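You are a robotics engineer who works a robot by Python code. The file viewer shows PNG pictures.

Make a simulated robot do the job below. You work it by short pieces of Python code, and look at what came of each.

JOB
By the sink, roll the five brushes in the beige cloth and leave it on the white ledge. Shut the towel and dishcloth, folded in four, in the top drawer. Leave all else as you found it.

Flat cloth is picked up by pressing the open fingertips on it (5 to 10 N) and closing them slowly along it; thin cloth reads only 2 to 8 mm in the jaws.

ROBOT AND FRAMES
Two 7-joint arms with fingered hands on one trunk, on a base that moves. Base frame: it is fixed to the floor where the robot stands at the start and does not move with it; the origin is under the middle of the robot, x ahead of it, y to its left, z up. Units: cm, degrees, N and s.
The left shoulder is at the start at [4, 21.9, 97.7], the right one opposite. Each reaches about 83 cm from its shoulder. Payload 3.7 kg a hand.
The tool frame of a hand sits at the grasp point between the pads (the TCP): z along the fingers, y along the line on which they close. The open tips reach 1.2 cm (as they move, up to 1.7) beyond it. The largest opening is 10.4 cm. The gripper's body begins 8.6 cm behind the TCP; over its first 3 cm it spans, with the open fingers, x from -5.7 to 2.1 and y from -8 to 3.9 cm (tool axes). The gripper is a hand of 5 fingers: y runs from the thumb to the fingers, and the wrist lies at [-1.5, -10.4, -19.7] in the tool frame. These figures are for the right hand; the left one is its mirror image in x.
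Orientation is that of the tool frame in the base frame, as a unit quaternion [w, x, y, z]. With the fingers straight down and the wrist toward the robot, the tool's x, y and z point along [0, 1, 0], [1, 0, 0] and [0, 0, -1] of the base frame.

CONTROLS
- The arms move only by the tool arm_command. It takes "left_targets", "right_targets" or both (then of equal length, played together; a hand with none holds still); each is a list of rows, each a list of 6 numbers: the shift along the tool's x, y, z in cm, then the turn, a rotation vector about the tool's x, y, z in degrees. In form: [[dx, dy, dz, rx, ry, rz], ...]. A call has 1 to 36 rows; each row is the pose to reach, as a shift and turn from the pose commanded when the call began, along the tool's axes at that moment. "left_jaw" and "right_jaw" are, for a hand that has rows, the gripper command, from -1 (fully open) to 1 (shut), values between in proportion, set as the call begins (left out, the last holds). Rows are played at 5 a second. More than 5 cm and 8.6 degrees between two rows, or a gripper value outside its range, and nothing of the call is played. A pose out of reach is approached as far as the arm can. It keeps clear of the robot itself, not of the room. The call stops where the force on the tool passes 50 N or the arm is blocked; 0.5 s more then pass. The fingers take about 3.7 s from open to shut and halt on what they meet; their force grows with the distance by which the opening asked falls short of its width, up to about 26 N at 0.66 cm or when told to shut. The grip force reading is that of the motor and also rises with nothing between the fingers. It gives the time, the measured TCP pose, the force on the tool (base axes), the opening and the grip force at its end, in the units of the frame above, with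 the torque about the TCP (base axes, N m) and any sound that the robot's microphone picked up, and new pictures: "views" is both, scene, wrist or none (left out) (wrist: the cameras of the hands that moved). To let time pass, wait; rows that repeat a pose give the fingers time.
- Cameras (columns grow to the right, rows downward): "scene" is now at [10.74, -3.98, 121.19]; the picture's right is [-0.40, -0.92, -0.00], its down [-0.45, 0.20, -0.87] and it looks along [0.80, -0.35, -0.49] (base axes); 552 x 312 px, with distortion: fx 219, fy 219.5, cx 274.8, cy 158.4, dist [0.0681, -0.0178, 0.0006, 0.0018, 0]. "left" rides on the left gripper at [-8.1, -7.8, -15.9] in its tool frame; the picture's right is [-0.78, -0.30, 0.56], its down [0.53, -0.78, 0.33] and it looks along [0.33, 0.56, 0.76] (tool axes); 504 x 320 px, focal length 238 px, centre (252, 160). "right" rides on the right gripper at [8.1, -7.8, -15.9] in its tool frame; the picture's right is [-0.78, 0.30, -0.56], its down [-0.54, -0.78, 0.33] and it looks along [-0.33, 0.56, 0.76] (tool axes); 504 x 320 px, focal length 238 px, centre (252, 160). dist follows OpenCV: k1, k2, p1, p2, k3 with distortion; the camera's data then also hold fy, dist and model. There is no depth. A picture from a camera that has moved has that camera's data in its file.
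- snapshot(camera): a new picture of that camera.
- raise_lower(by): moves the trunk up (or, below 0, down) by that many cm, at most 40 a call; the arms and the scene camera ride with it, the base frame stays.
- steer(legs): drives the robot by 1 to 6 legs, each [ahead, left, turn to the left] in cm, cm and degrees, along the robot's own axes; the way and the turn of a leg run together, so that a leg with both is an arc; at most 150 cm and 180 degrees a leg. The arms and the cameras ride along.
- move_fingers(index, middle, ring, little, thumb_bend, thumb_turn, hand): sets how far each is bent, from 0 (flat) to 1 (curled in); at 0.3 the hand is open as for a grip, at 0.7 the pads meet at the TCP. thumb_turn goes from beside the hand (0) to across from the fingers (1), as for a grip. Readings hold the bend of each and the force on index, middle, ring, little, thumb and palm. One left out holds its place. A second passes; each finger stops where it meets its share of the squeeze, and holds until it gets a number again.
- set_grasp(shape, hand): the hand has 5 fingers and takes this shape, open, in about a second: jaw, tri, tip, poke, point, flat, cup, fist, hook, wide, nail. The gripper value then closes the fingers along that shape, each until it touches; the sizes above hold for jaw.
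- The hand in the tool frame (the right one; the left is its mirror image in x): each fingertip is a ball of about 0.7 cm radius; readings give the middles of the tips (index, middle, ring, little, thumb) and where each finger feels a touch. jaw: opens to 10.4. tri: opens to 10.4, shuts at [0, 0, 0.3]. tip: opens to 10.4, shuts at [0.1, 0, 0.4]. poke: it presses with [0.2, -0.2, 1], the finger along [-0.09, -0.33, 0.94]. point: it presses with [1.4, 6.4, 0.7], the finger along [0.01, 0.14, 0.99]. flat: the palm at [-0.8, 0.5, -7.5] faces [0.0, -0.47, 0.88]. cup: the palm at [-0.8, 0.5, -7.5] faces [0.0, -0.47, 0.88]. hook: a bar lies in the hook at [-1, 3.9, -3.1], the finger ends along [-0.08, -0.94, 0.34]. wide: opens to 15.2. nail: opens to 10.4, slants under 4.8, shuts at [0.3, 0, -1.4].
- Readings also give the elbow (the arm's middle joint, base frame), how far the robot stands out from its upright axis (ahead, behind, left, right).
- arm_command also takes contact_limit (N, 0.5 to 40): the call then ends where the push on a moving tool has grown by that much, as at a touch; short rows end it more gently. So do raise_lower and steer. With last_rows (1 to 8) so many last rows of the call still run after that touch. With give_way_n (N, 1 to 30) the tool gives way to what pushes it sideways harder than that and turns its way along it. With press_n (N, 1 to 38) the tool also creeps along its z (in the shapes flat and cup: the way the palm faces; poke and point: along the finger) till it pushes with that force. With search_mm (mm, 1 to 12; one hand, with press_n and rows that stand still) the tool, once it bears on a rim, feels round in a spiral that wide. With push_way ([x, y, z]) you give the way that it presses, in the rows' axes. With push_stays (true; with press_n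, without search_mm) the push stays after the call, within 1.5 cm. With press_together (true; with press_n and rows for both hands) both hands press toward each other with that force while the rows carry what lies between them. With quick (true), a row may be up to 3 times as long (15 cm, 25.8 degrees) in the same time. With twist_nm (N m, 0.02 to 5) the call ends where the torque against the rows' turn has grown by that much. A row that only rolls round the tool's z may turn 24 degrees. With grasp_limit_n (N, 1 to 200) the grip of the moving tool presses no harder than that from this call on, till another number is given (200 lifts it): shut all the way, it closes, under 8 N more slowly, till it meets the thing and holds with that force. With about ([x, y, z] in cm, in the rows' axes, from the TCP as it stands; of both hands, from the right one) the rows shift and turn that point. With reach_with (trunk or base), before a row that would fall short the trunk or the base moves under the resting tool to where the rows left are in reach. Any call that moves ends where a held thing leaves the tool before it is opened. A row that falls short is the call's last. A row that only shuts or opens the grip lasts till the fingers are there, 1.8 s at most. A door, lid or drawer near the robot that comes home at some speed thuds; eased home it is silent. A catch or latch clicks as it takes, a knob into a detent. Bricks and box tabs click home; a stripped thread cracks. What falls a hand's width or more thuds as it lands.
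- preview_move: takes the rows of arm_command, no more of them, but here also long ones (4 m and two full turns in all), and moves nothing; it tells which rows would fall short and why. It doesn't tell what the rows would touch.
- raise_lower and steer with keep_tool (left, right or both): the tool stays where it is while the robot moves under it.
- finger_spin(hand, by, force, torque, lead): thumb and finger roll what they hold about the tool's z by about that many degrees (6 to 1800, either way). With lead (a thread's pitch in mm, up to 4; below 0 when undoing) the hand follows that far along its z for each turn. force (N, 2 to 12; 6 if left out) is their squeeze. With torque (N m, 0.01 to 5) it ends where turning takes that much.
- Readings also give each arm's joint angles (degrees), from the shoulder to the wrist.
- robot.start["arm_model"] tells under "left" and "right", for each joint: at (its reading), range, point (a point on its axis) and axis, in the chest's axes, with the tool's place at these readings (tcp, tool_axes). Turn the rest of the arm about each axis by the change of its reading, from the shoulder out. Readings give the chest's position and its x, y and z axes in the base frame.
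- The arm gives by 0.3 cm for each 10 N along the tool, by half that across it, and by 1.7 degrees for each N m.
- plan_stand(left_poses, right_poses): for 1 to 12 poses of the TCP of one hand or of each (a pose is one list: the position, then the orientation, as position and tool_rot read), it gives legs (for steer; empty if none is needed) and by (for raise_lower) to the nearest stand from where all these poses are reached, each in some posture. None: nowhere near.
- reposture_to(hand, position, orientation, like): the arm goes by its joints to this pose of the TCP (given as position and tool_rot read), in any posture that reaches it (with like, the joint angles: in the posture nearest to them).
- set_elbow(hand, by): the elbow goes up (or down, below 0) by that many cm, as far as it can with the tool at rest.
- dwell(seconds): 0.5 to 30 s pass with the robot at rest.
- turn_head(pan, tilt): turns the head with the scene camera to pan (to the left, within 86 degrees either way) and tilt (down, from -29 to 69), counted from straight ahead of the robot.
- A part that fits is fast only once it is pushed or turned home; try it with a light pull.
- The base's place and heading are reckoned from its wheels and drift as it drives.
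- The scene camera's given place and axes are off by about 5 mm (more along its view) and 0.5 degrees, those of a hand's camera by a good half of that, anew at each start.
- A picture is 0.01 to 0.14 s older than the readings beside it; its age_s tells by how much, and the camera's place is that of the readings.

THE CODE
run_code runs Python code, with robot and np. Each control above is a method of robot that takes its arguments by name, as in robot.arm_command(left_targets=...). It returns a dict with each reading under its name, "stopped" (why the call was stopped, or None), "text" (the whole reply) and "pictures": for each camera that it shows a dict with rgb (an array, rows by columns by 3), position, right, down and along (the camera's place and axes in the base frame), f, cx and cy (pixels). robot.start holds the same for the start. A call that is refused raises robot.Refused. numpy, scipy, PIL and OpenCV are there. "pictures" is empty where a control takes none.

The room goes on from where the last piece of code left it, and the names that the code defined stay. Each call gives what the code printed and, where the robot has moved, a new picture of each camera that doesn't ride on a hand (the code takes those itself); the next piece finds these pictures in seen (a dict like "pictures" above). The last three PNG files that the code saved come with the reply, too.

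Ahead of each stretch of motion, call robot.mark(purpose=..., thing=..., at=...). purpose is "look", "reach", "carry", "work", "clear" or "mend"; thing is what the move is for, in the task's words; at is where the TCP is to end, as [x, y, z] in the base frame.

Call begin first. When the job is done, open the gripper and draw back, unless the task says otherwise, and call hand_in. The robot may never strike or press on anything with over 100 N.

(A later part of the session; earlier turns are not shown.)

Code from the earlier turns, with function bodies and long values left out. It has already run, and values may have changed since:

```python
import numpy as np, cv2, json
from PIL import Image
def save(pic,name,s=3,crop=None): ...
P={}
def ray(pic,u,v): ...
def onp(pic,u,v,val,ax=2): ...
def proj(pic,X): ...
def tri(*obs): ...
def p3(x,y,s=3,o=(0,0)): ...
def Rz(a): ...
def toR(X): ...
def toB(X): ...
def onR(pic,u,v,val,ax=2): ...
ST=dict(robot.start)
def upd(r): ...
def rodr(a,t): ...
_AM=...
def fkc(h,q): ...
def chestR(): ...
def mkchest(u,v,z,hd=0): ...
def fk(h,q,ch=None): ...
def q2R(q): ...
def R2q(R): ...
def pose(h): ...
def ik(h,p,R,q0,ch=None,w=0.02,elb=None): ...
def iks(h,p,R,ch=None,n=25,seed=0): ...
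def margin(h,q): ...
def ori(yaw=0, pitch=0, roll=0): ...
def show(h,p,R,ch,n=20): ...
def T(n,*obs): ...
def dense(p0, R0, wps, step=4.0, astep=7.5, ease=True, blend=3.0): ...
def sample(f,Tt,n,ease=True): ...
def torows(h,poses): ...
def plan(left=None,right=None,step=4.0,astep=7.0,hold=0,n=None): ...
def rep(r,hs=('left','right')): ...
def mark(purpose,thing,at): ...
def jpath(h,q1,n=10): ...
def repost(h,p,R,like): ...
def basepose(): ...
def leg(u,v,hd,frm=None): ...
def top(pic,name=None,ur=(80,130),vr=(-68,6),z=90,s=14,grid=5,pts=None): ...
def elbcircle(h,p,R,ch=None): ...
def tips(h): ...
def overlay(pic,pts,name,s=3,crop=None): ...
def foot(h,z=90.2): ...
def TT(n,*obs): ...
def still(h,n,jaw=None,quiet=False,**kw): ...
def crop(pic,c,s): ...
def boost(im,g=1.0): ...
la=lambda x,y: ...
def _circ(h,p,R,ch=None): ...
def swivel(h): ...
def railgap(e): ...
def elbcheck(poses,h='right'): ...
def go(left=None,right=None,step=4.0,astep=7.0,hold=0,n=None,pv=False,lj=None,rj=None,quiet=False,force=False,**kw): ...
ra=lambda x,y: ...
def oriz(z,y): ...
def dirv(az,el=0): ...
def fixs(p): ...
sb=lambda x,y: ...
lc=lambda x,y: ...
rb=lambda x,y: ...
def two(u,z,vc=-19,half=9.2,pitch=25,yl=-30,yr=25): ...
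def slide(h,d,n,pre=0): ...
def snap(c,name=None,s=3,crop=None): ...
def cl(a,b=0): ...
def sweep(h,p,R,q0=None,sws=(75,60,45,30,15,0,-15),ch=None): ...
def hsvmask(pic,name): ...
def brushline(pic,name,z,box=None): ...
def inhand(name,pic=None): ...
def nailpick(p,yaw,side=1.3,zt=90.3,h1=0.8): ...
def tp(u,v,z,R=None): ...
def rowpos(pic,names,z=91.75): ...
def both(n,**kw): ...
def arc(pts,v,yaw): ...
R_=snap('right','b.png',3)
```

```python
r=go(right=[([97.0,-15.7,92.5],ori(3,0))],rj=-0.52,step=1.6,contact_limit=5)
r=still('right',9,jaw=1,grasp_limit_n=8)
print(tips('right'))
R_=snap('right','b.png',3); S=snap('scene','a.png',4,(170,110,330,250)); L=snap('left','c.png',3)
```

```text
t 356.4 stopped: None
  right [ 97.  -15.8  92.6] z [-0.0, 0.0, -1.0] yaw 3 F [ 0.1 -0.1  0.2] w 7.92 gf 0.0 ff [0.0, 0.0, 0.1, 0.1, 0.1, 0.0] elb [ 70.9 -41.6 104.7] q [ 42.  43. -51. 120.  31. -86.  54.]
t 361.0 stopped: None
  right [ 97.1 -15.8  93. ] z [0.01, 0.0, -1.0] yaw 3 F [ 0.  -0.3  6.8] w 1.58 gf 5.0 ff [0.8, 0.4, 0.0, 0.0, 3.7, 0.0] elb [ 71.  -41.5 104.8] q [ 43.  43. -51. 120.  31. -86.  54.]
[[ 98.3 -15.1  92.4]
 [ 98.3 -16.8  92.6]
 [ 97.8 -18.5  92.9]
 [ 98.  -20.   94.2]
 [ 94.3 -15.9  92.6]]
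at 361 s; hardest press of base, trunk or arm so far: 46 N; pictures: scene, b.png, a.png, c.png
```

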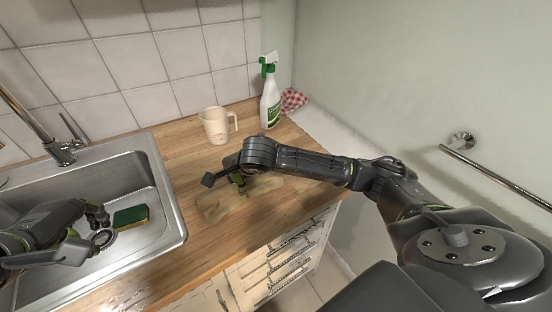

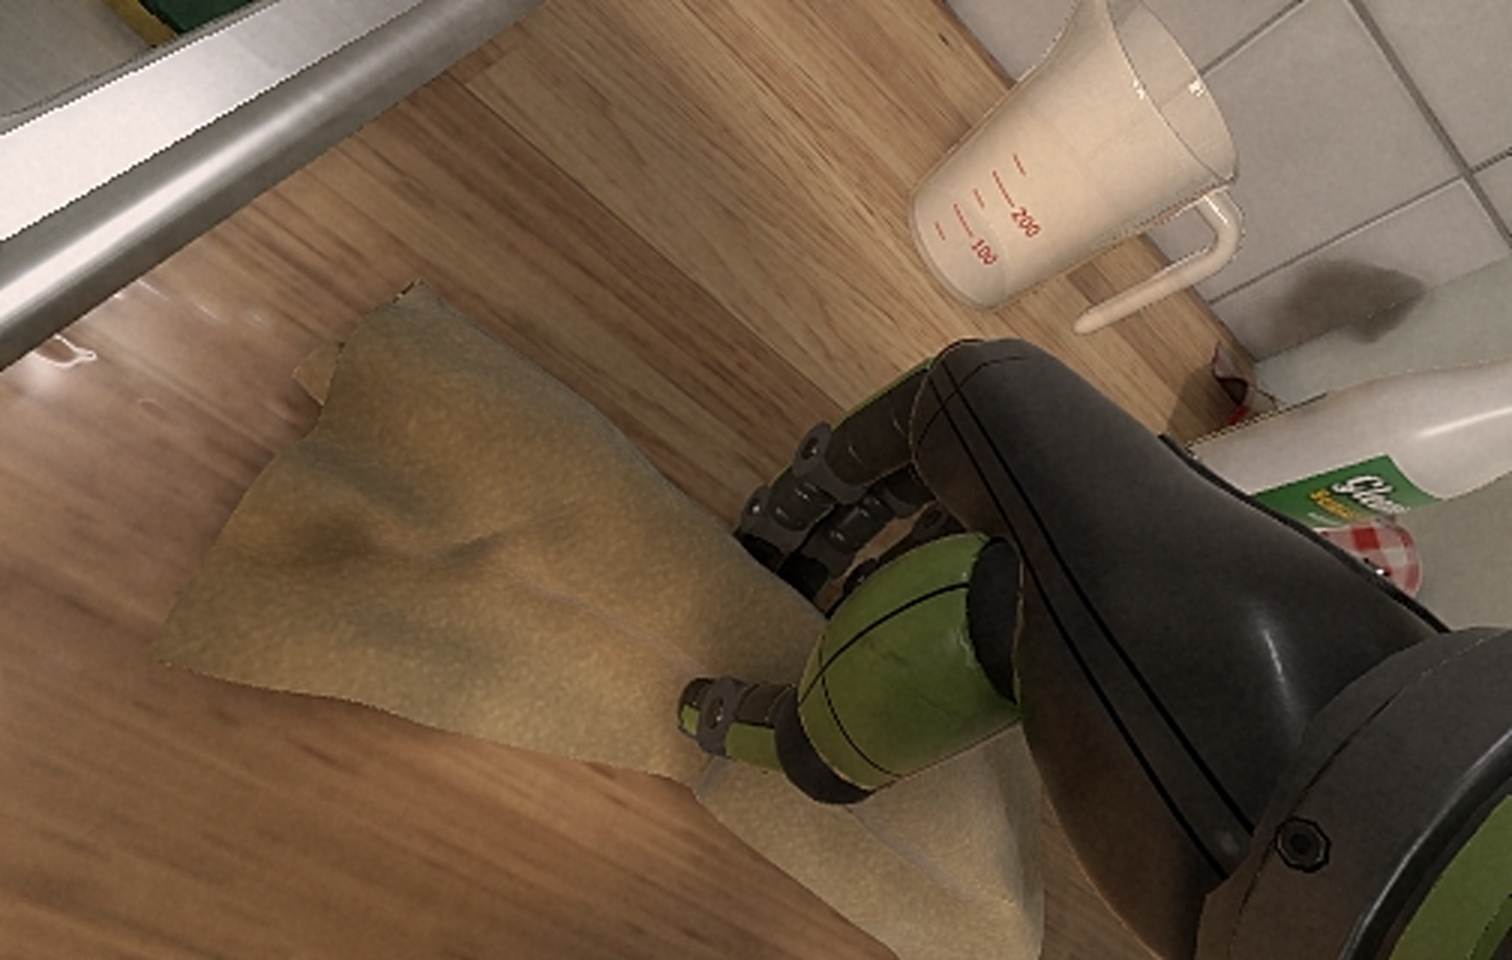

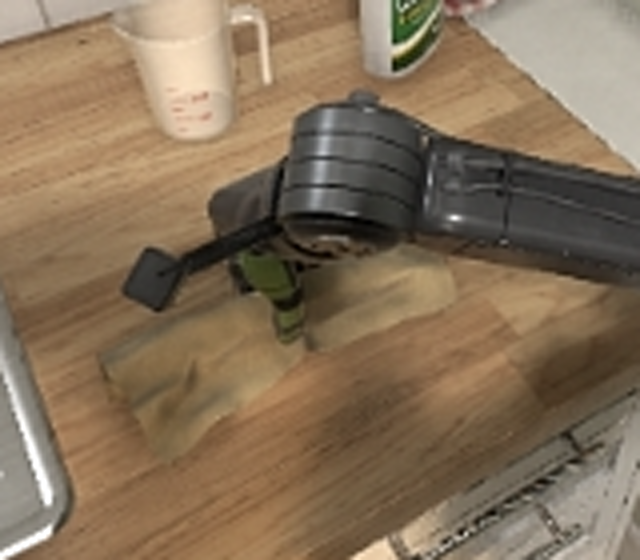

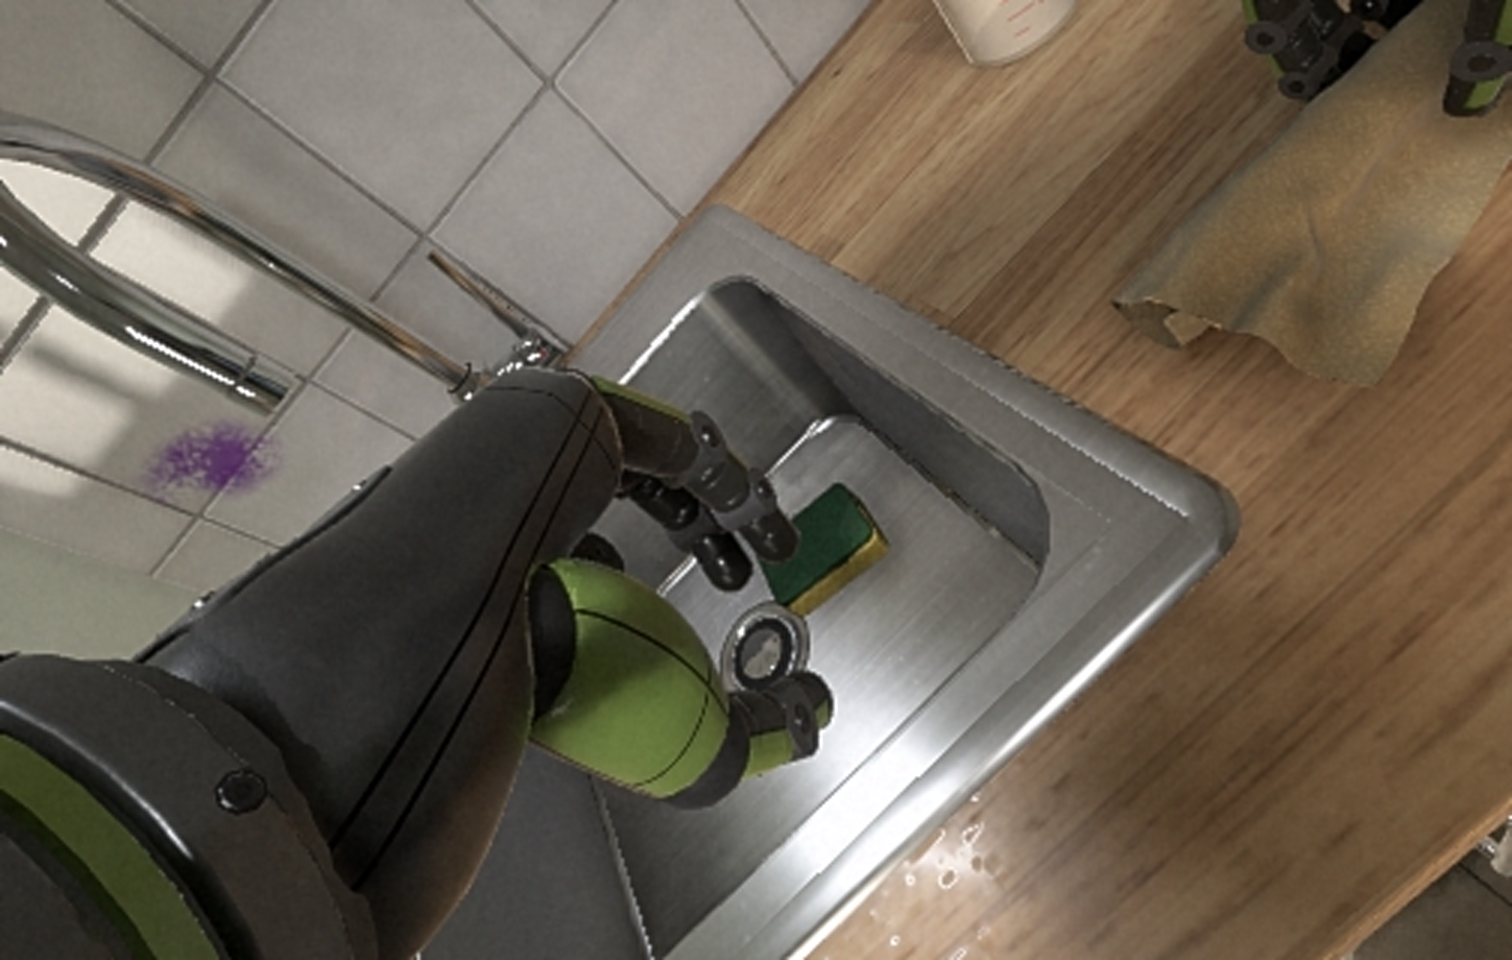

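```python
P['r64'],P['l64'],P['s64']=R_,L,S
save(L,'a.png',9,(350,0,504,140))
top(R_,'b.png',(86,104),(-31,-1),92.5,44)
top(S,'c.png',(86,104),(-31,-1),92.5,44)
print([ (k,ST[k]) for k in ST if k.startswith('right') and ('touch' in k or 'finger' in k)])
```

```text
[('right_finger forces', [0.8, 0.4, 0.0, 0.0, 3.7, 0.0]), ('right_fingertips', [[0.63, 1.24, 0.52], [-1.07, 1.11, 0.36], [-2.74, 0.53, 0.07], [-4.25, 0.69, -1.22], [0.06, -2.8, 0.34]]), ('right_touch', [[0.7, 0.81, 0.9], [-0.8, 0.79, 1.07], None, None, [0.12, -2.31, 0.57]])]
at 361 s; hardest press of base, trunk or arm so far: 46 N; pictures: a.png, b.png, c.png
```

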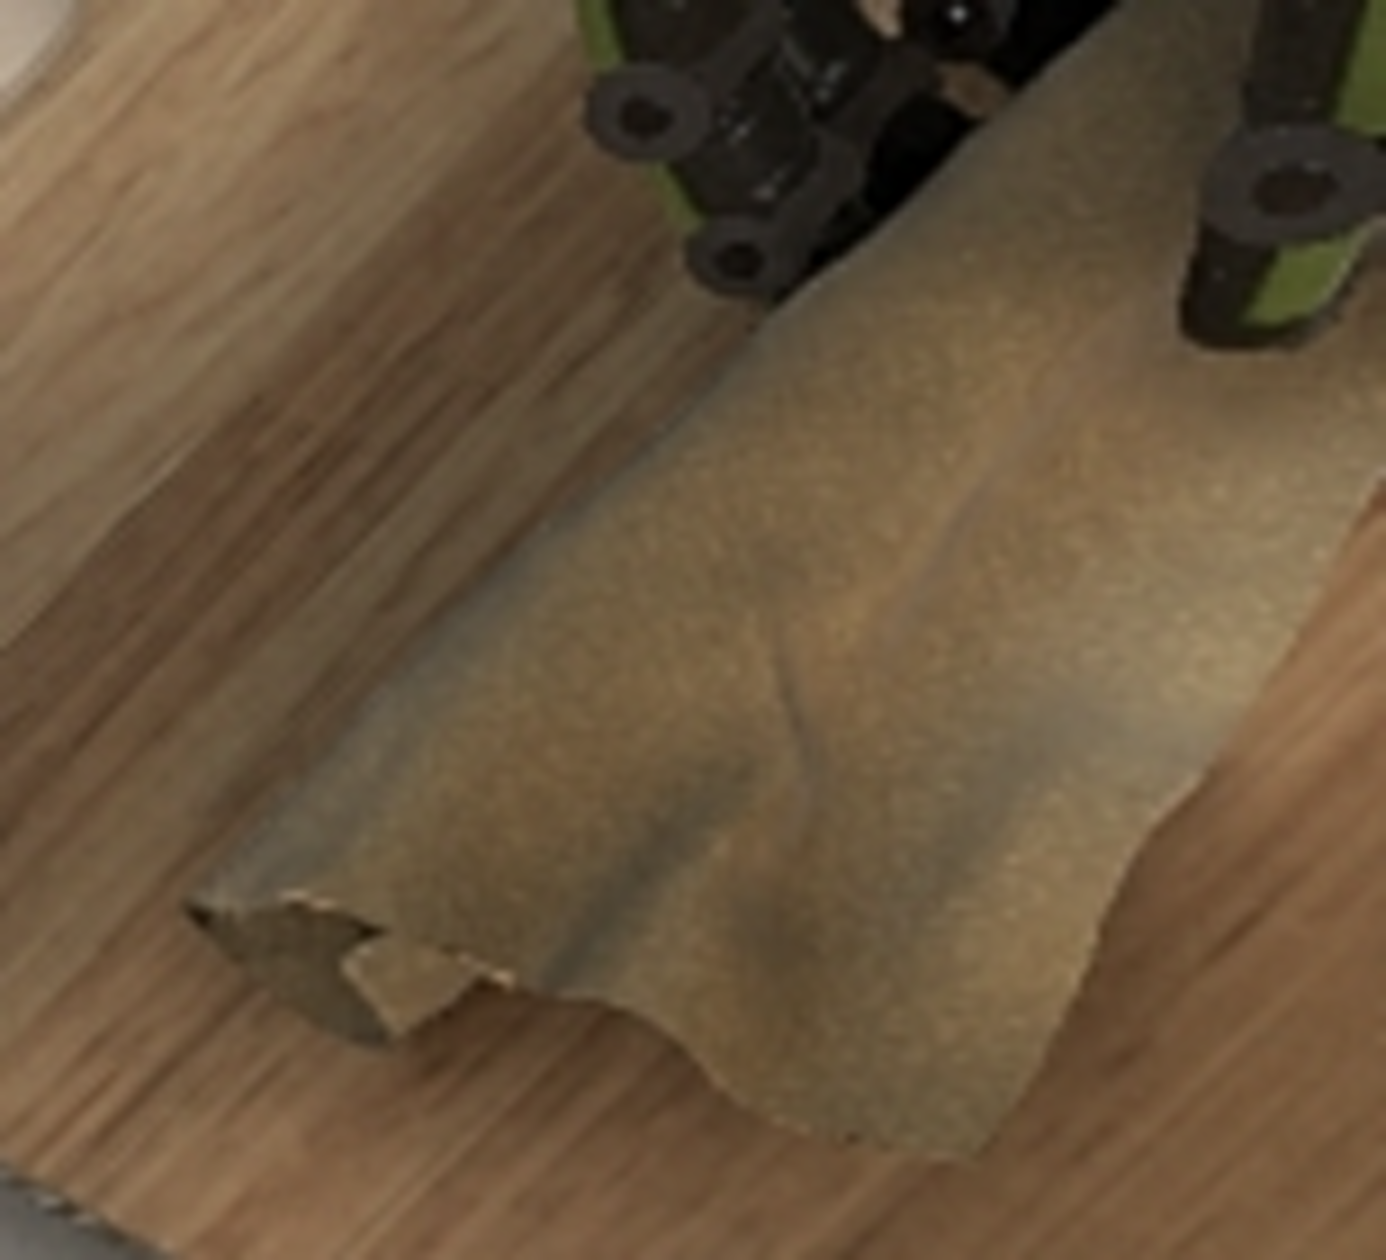

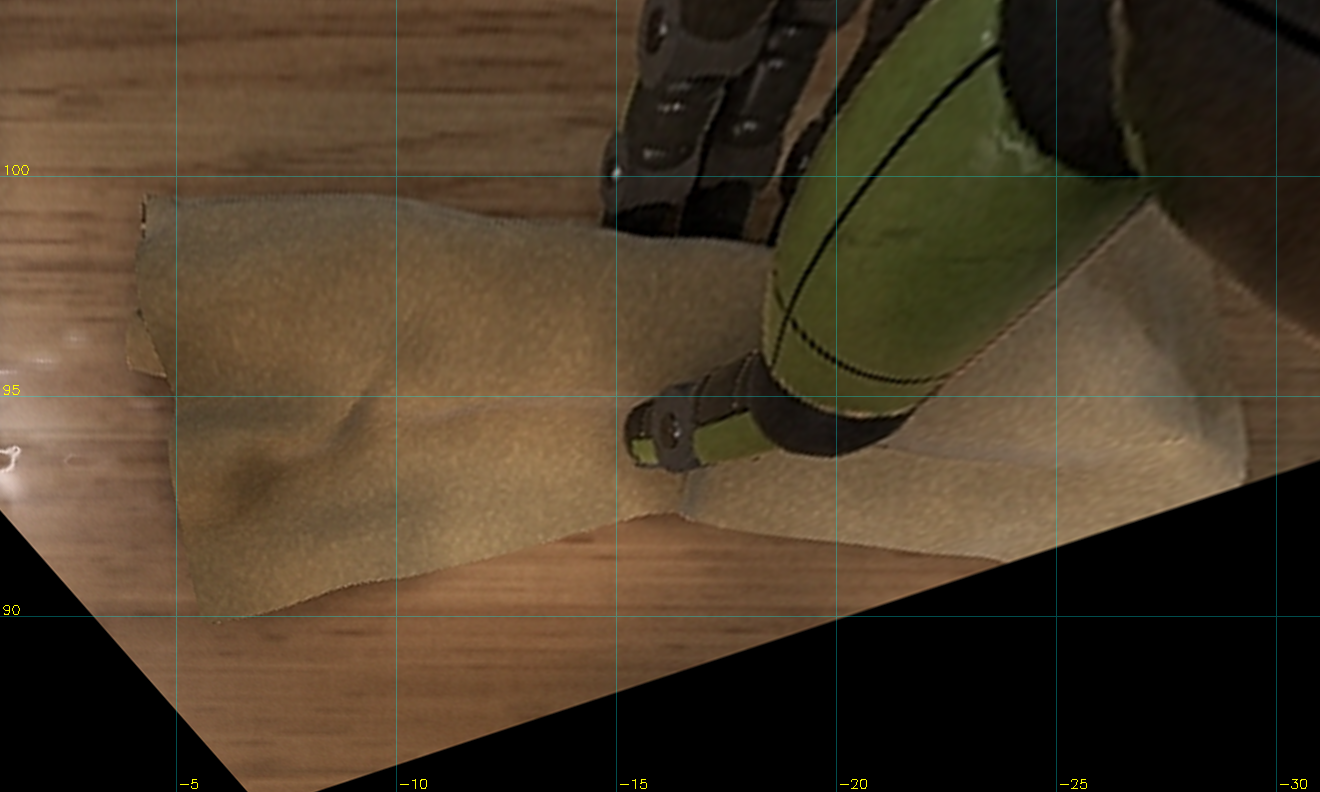

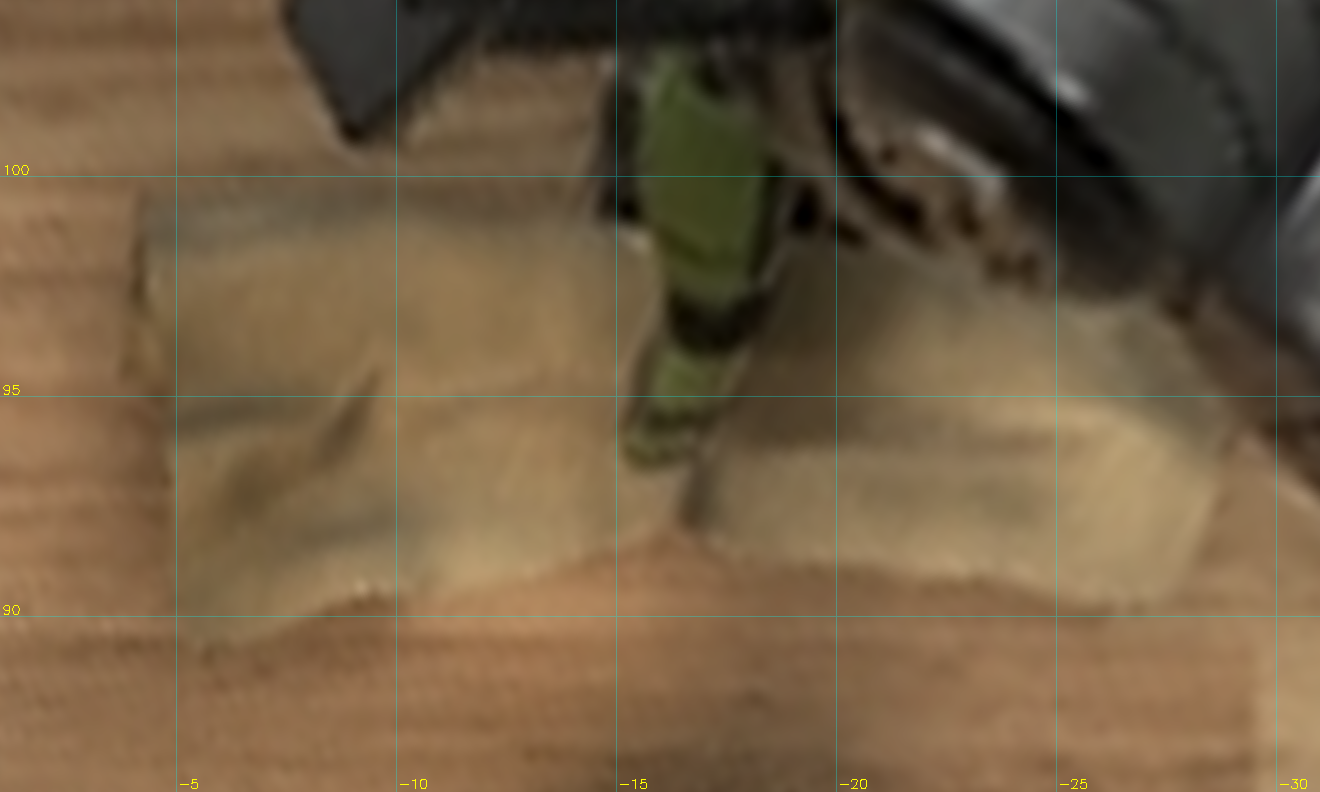

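```python
mark('mend','roll of brushes in the beige cloth',[96.4,-15.7,92.2])
p,R=pose('right')
r=go(right=[([96.5,-15.7,92.7],ori(2,0))],rj=0.02,n=4,hold=1)
print(tips('right'))
r=go(right=[([96.4,-15.7,92.1],ori(2,0))],n=2,contact_limit=6)
print(tips('right'),ST['right_touch'])
R_=snap('right','b.png',3)
```

```text
t 362.2 stopped: None
  right [ 96.4 -15.7  92.3] z [0.0, -0.01, -1.0] yaw 2 F [-0.5  0.2  0. ] w 5.12 gf 0.1 ff [0.1, 0.0, 0.0, 0.0, 0.0, 0.0] elb [ 70.8 -41.4 104.4] q [ 42.  43. -51. 120.  30. -87.  56.]
[[ 99.7 -14.9  91.9]
 [ 99.7 -16.7  92. ]
 [ 99.8 -18.3  92.2]
 [100.  -19.8  93.6]
 [ 93.  -15.8  91.9]]
t 363.1 stopped: None
  right [ 96.4 -15.7  92.2] z [-0.01, 0.01, -1.0] yaw 2 F [0.3 0.5 2. ] w 5.12 gf 0.0 ff [0.0, 0.0, 0.0, 0.0, 0.0, 0.0] elb [ 70.6 -41.5 104.4] q [ 42.  43. -51. 120.  30. -86.  56.]
[[ 99.5 -15.   91.7]
 [ 99.7 -16.7  91.8]
 [ 99.8 -18.3  92. ]
 [100.  -19.9  93.4]
 [ 93.1 -16.   91.9]] [[0.7, 0.81, 0.9], [-0.8, 0.79, 1.07], None, None, [0.12, -2.31, 0.57]]
at 363 s; hardest press of base, trunk or arm so far: 46 N; pictures: scene, b.png
```

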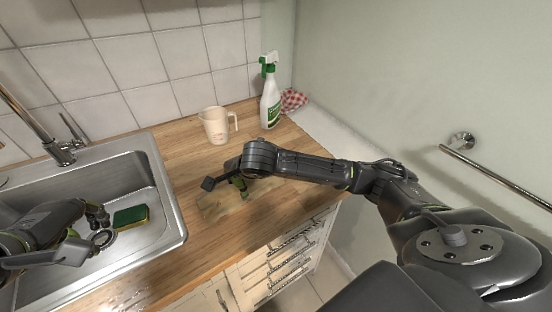

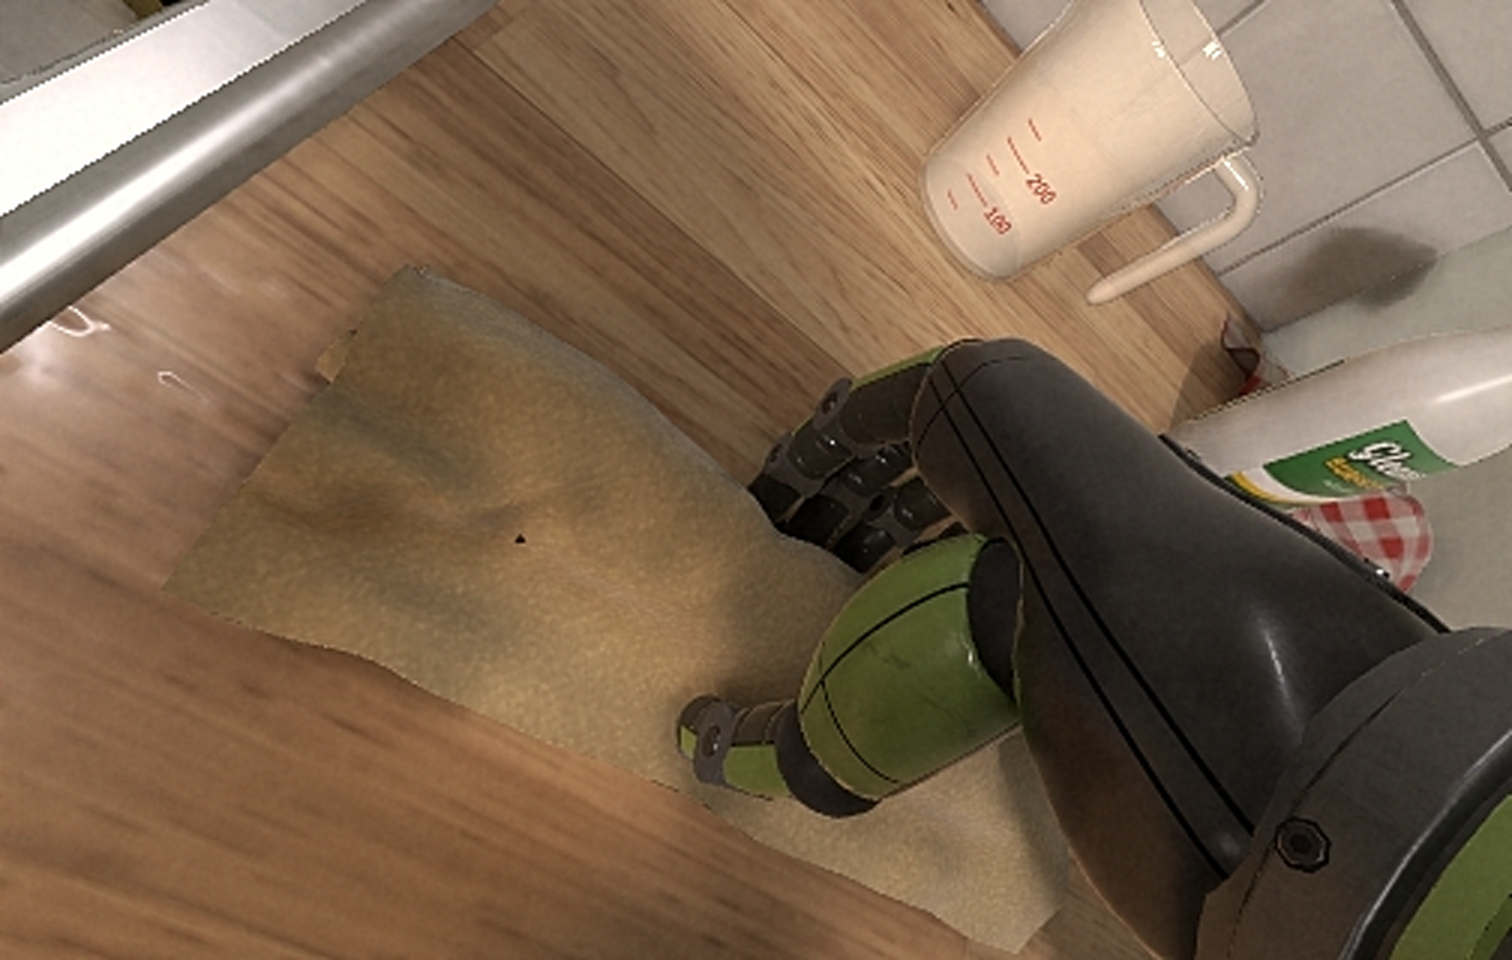

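```python
P['r65']=R_
print(onR(R_,*p3(520,538,3),92.6) if True else '')
r=still('right',8,jaw=1,grasp_limit_n=9)
print(tips('right'),ST['right_touch'],ST['right_fingertips'])
R_=snap('right','b.png',3); L=snap('left','a.png',9,(350,0,504,140))
```

```text
[94.4 -9.6 92.6]
t 366.9 stopped: None
  right [ 96.4 -15.7  92.3] z [-0.0, 0.0, -1.0] yaw 2 F [-0.6 -0.5  4.8] w 2.4 gf 8.5 ff [0.2, 0.2, 0.1, 0.1, 10.6, 0.0] elb [ 70.7 -41.5 104.4] q [ 42.  43. -51. 120.  30. -87.  55.]
[[ 98.2 -15.2  91.9]
 [ 97.9 -16.8  91.9]
 [ 97.4 -18.4  92.3]
 [ 97.6 -20.   93.5]
 [ 93.5 -15.7  92. ]] [None, None, None, None, [-0.04, -2.41, 0.43]] [[0.5, 1.83, 0.41], [-1.11, 1.45, 0.39], [-2.7, 0.95, 0.0], [-4.32, 1.04, -1.19], [0.12, -2.93, 0.33]]
at 367 s; hardest press of base, trunk or arm so far: 46 N; pictures: scene, b.png, a.png
```

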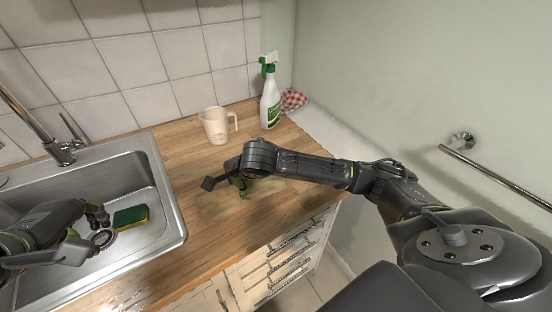

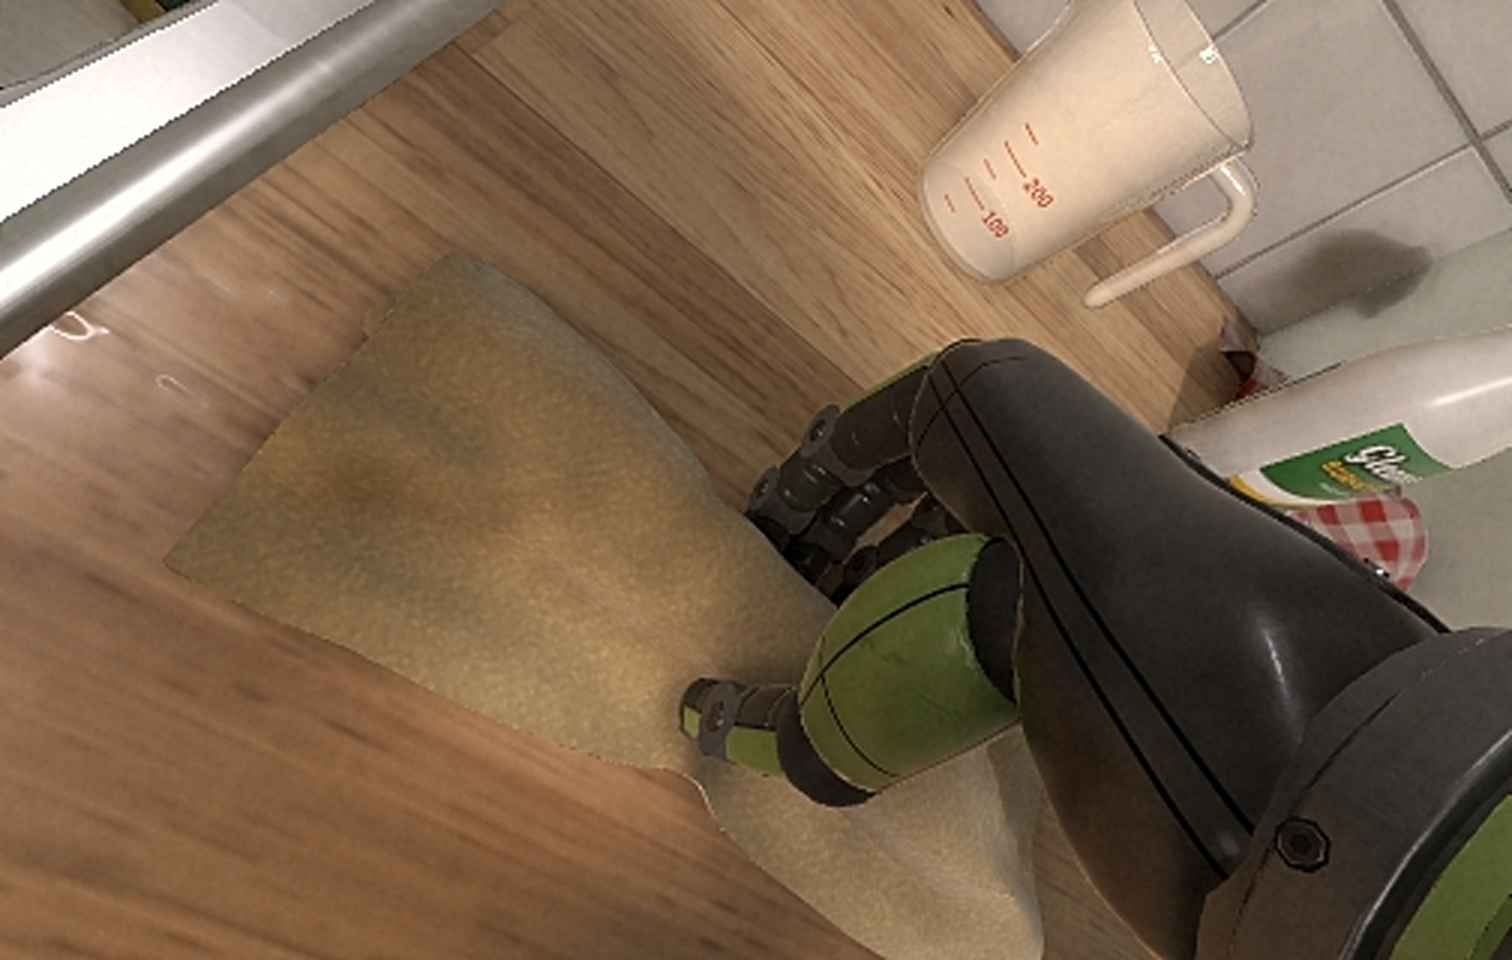

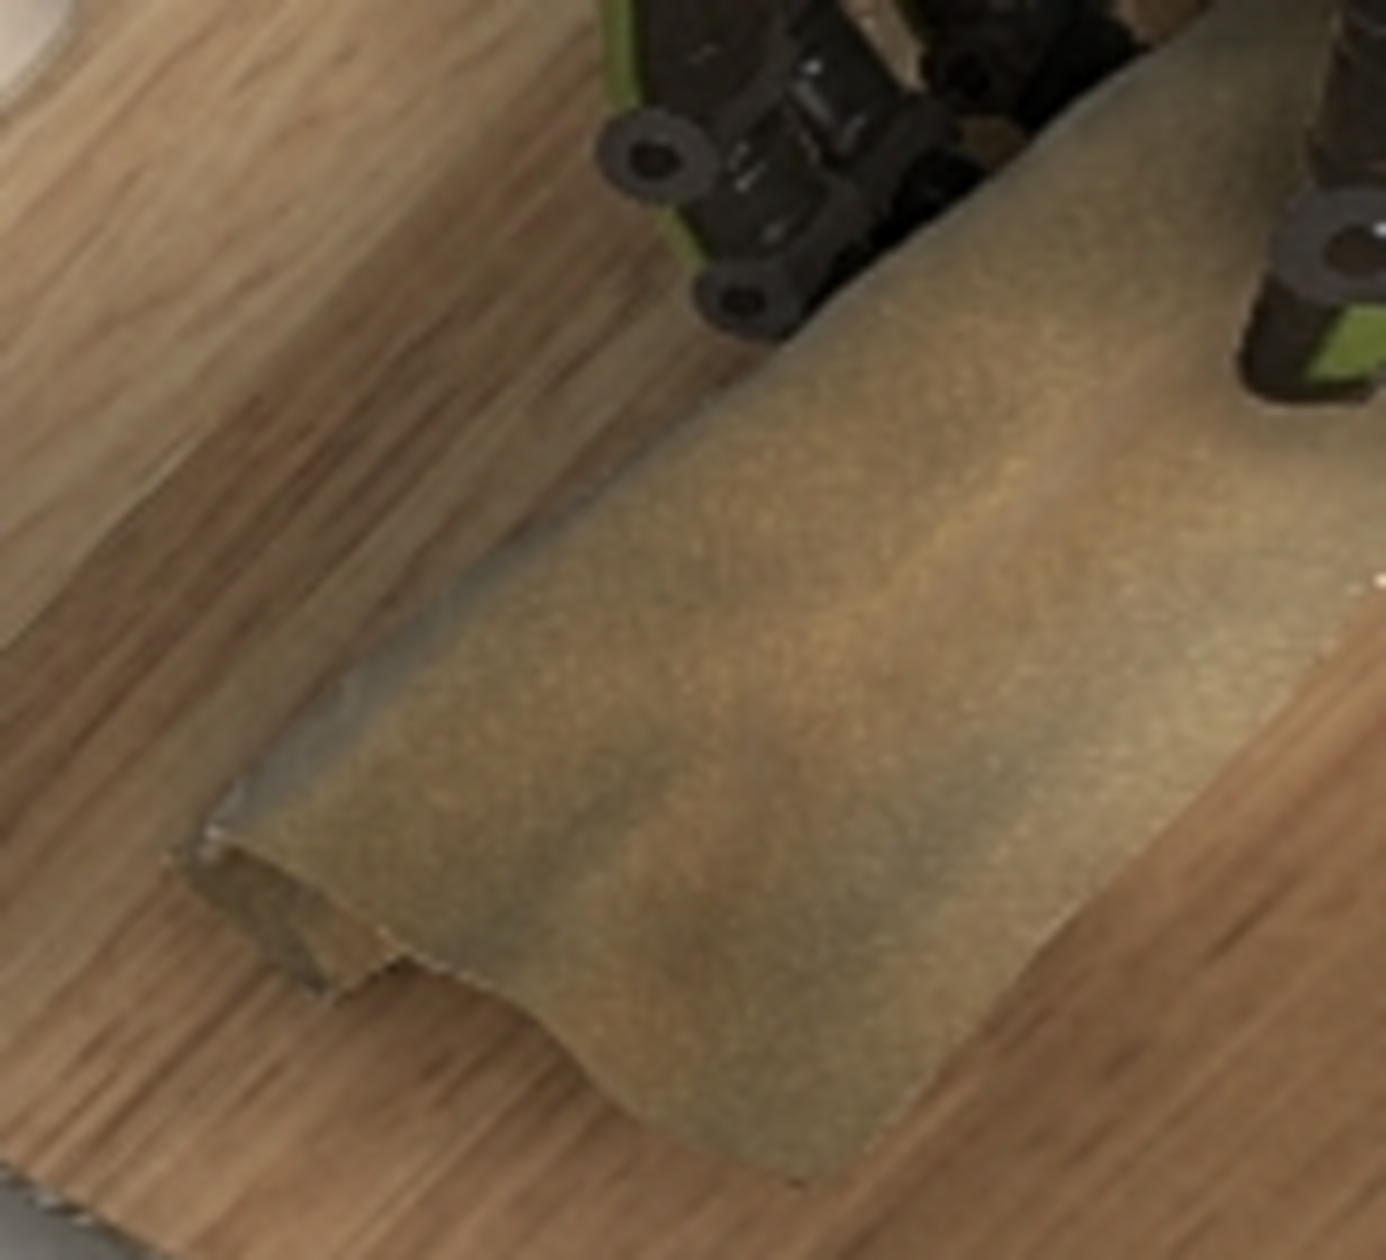

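```python
mark('carry','roll of brushes in the beige cloth',[97,-56.5,92.6])
r=go(right=[([96.4,-15.7,94.5],None,0.7),([96.4,-16.2,98],None,1.4)])
print(tips('right'),ST['right_touch'],ST['right_fingertips'])
R_=snap('right','b.png',3); L=snap('left','a.png',6,(300,0,504,180)); S=snap('scene','c.png',6,(170,110,330,250))
```

```text
t 368.8 stopped: None
  right [ 96.4 -16.2  97.7] z [-0.0, 0.0, -1.0] yaw 2 F [-0.   0.1 -0.6] w 1.28 gf 8.8 ff [0.1, 0.0, 0.0, 0.0, 0.1, 0.1] elb [ 72.3 -41.5 106.3] q [ 47.  43. -47. 123.  37. -94.  54.]
[[ 97.6 -15.6  97.3]
 [ 97.3 -17.3  97.3]
 [ 97.4 -18.9  97.7]
 [ 97.3 -20.4  99. ]
 [ 94.6 -16.2  97.4]] [None, None, None, None, [-0.04, -2.41, 0.43]] [[0.56, 1.24, 0.37], [-1.13, 0.87, 0.41], [-2.7, 0.95, 0.0], [-4.26, 0.77, -1.28], [0.09, -1.8, 0.31]]
at 369 s; hardest press of base, trunk or arm so far: 46 N; pictures: scene, b.png, a.png, c.png
```

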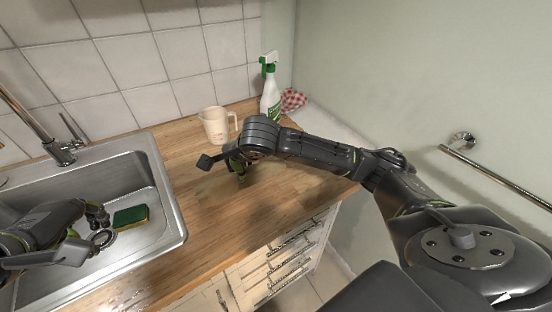

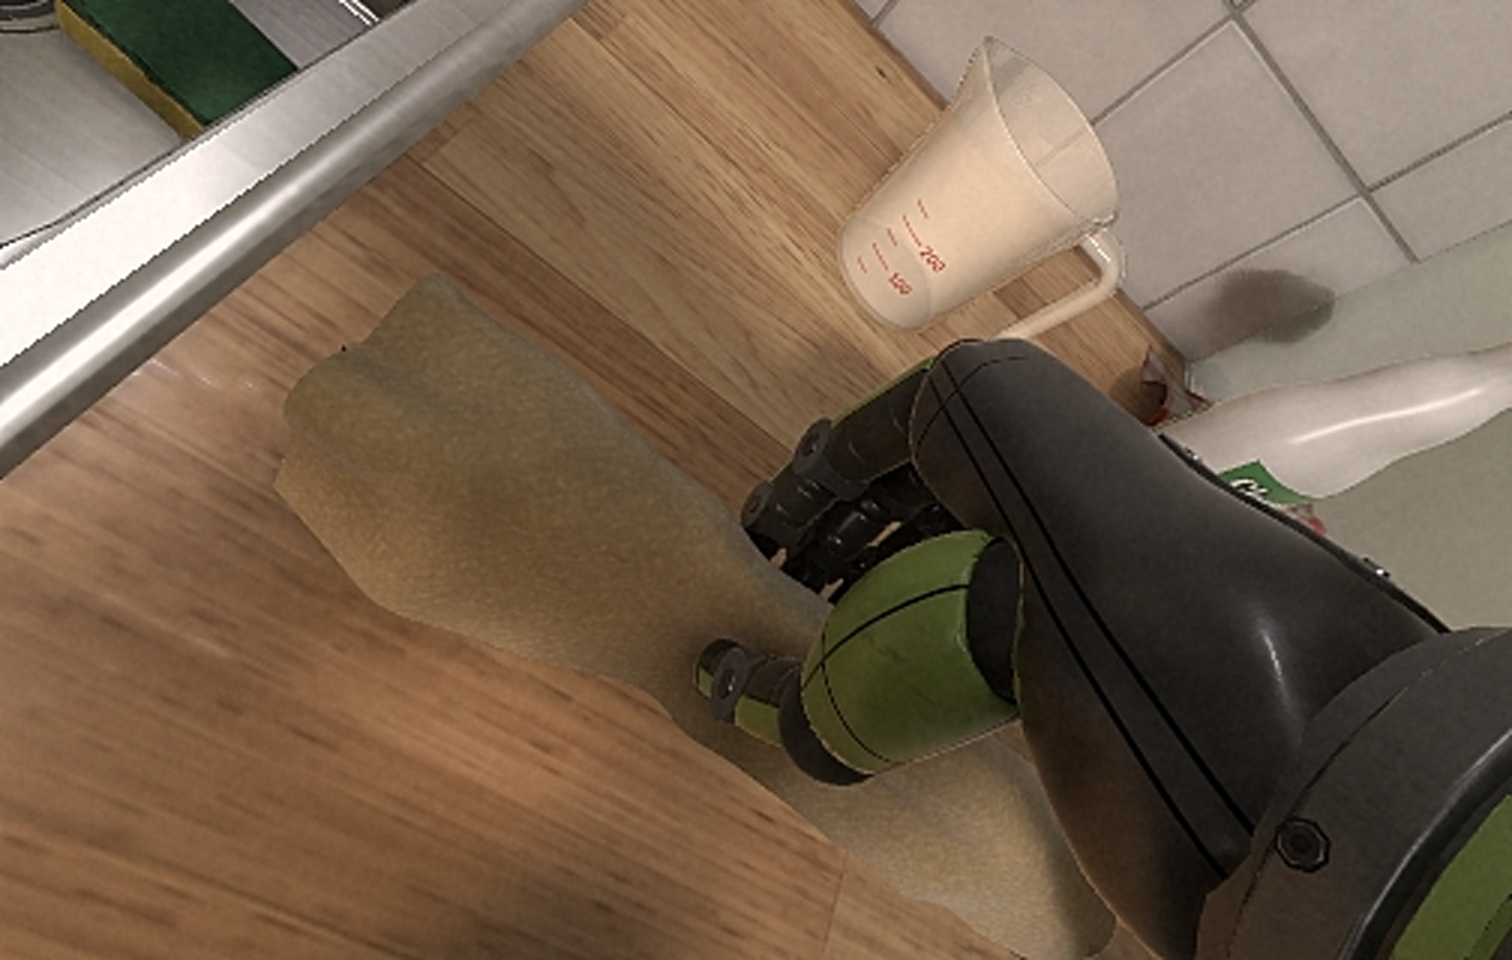

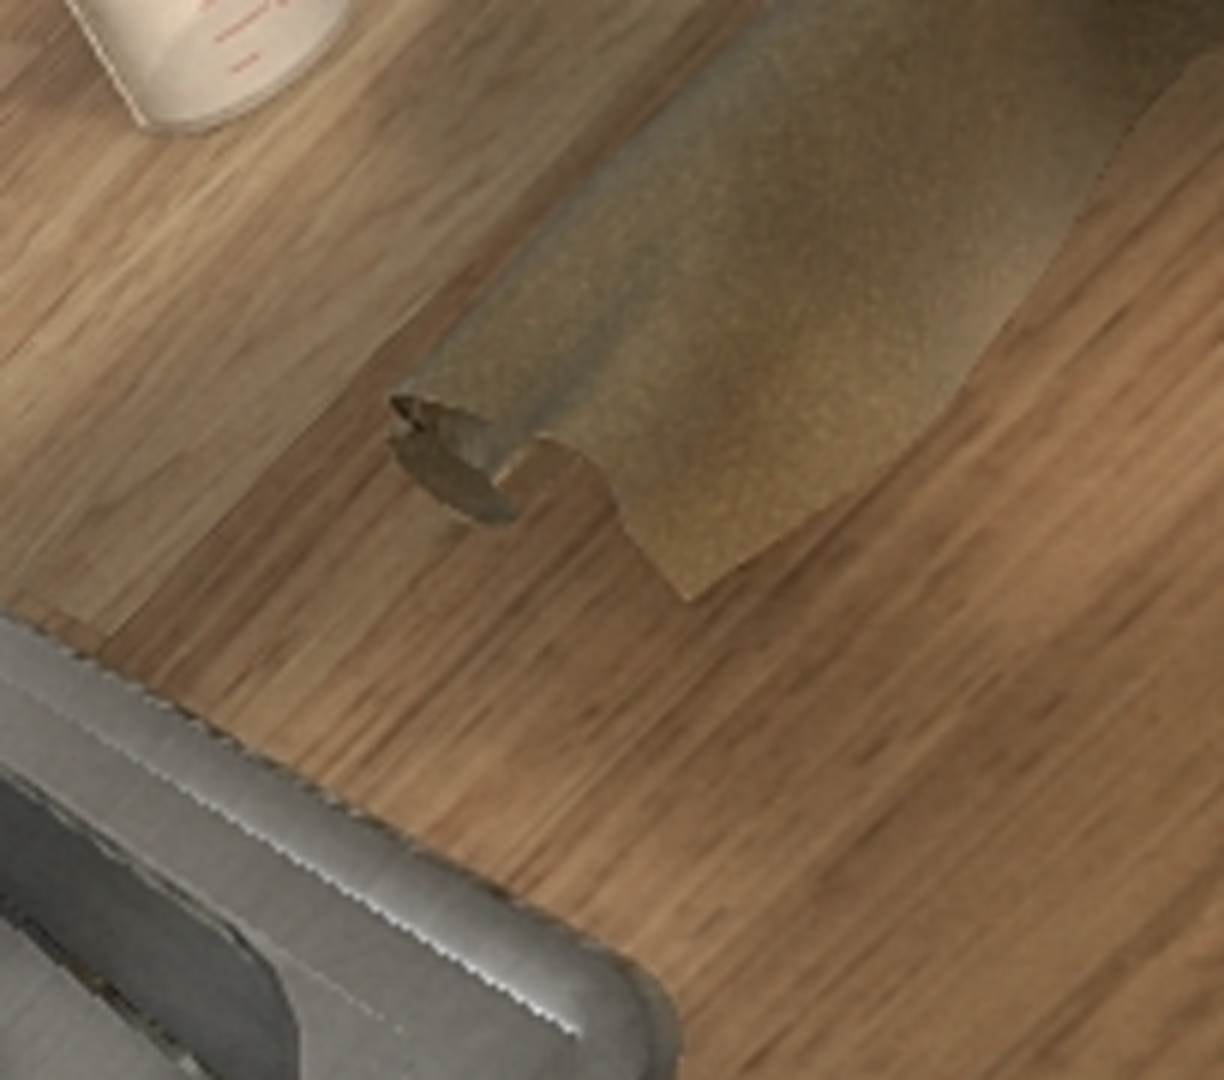

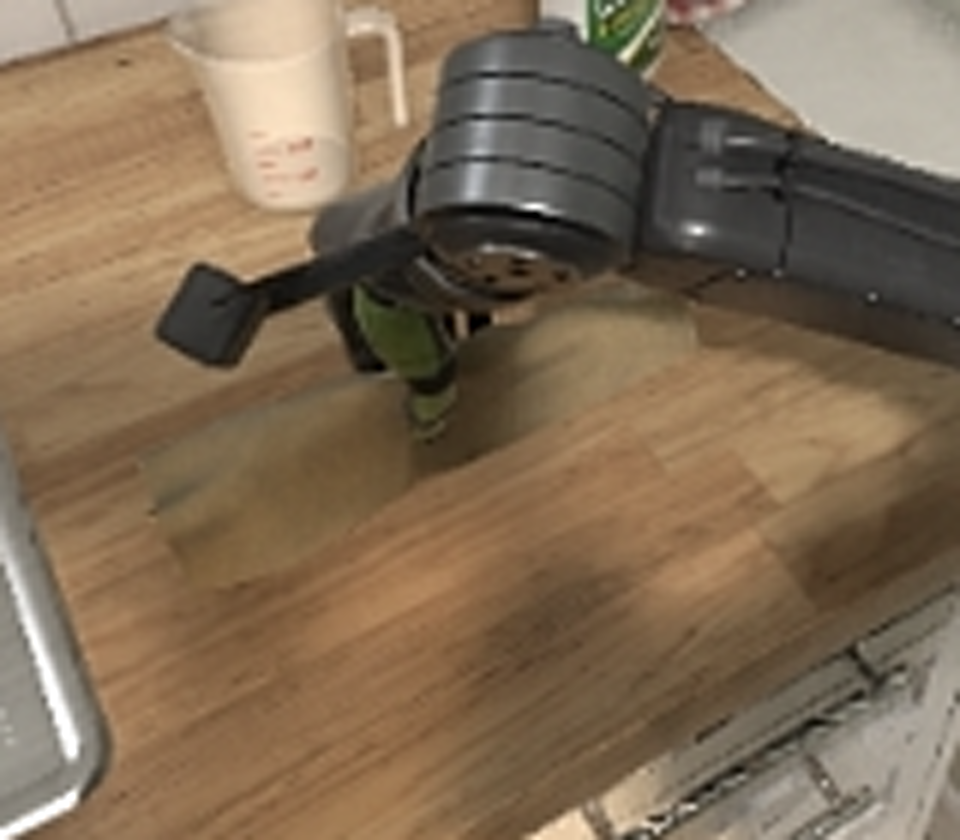

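```python
P['r66'],P['l66'],P['s66']=R_,L,S
TT('corner',(L,*p3(690,600,6,(300,0))),(R_,*p3(275,485,3)))
TT('corner S',(S,*p3(192,590,6,(170,110))),(R_,*p3(275,485,3)))
TT('fartop',(L,*p3(395,398,6,(300,0))),(R_,*p3(435,275,3)))
TT('lipmid',(L,*p3(945,412,6,(300,0))),(R_,*p3(385,610,3)))
TT('fartop LS',(L,*p3(395,398,6,(300,0))),(S,*p3(140,462,6,(170,110))))
for z in (92,94,96): print(z,onR(L,*p3(500,522,6,(300,0)),z))
ims=[np.hstack([top(p,None,(88,104),(-32,0),z,22) for p in (S,R_)]) for z in (94,97)]
Image.fromarray(np.vstack(ims)).save('a.png')
```

```text
corner [94.  -4.9 93.9] [0.03, 0.03]
corner S [93.8 -5.1 94.6] [0.09, 0.09]
fartop [99.5 -5.  97.2] [0.03, 0.03]
lipmid [92.5 -8.7 94.9] [0.06, 0.06]
fartop LS [99.6 -5.1 97. ] [0.06, 0.06]
92 [99.8 -6.4 92. ]
94 [98.2 -5.2 94. ]
96 [96.6 -4.  96. ]
at 369 s; hardest press of base, trunk or arm so far: 46 N; pictures: a.png
```

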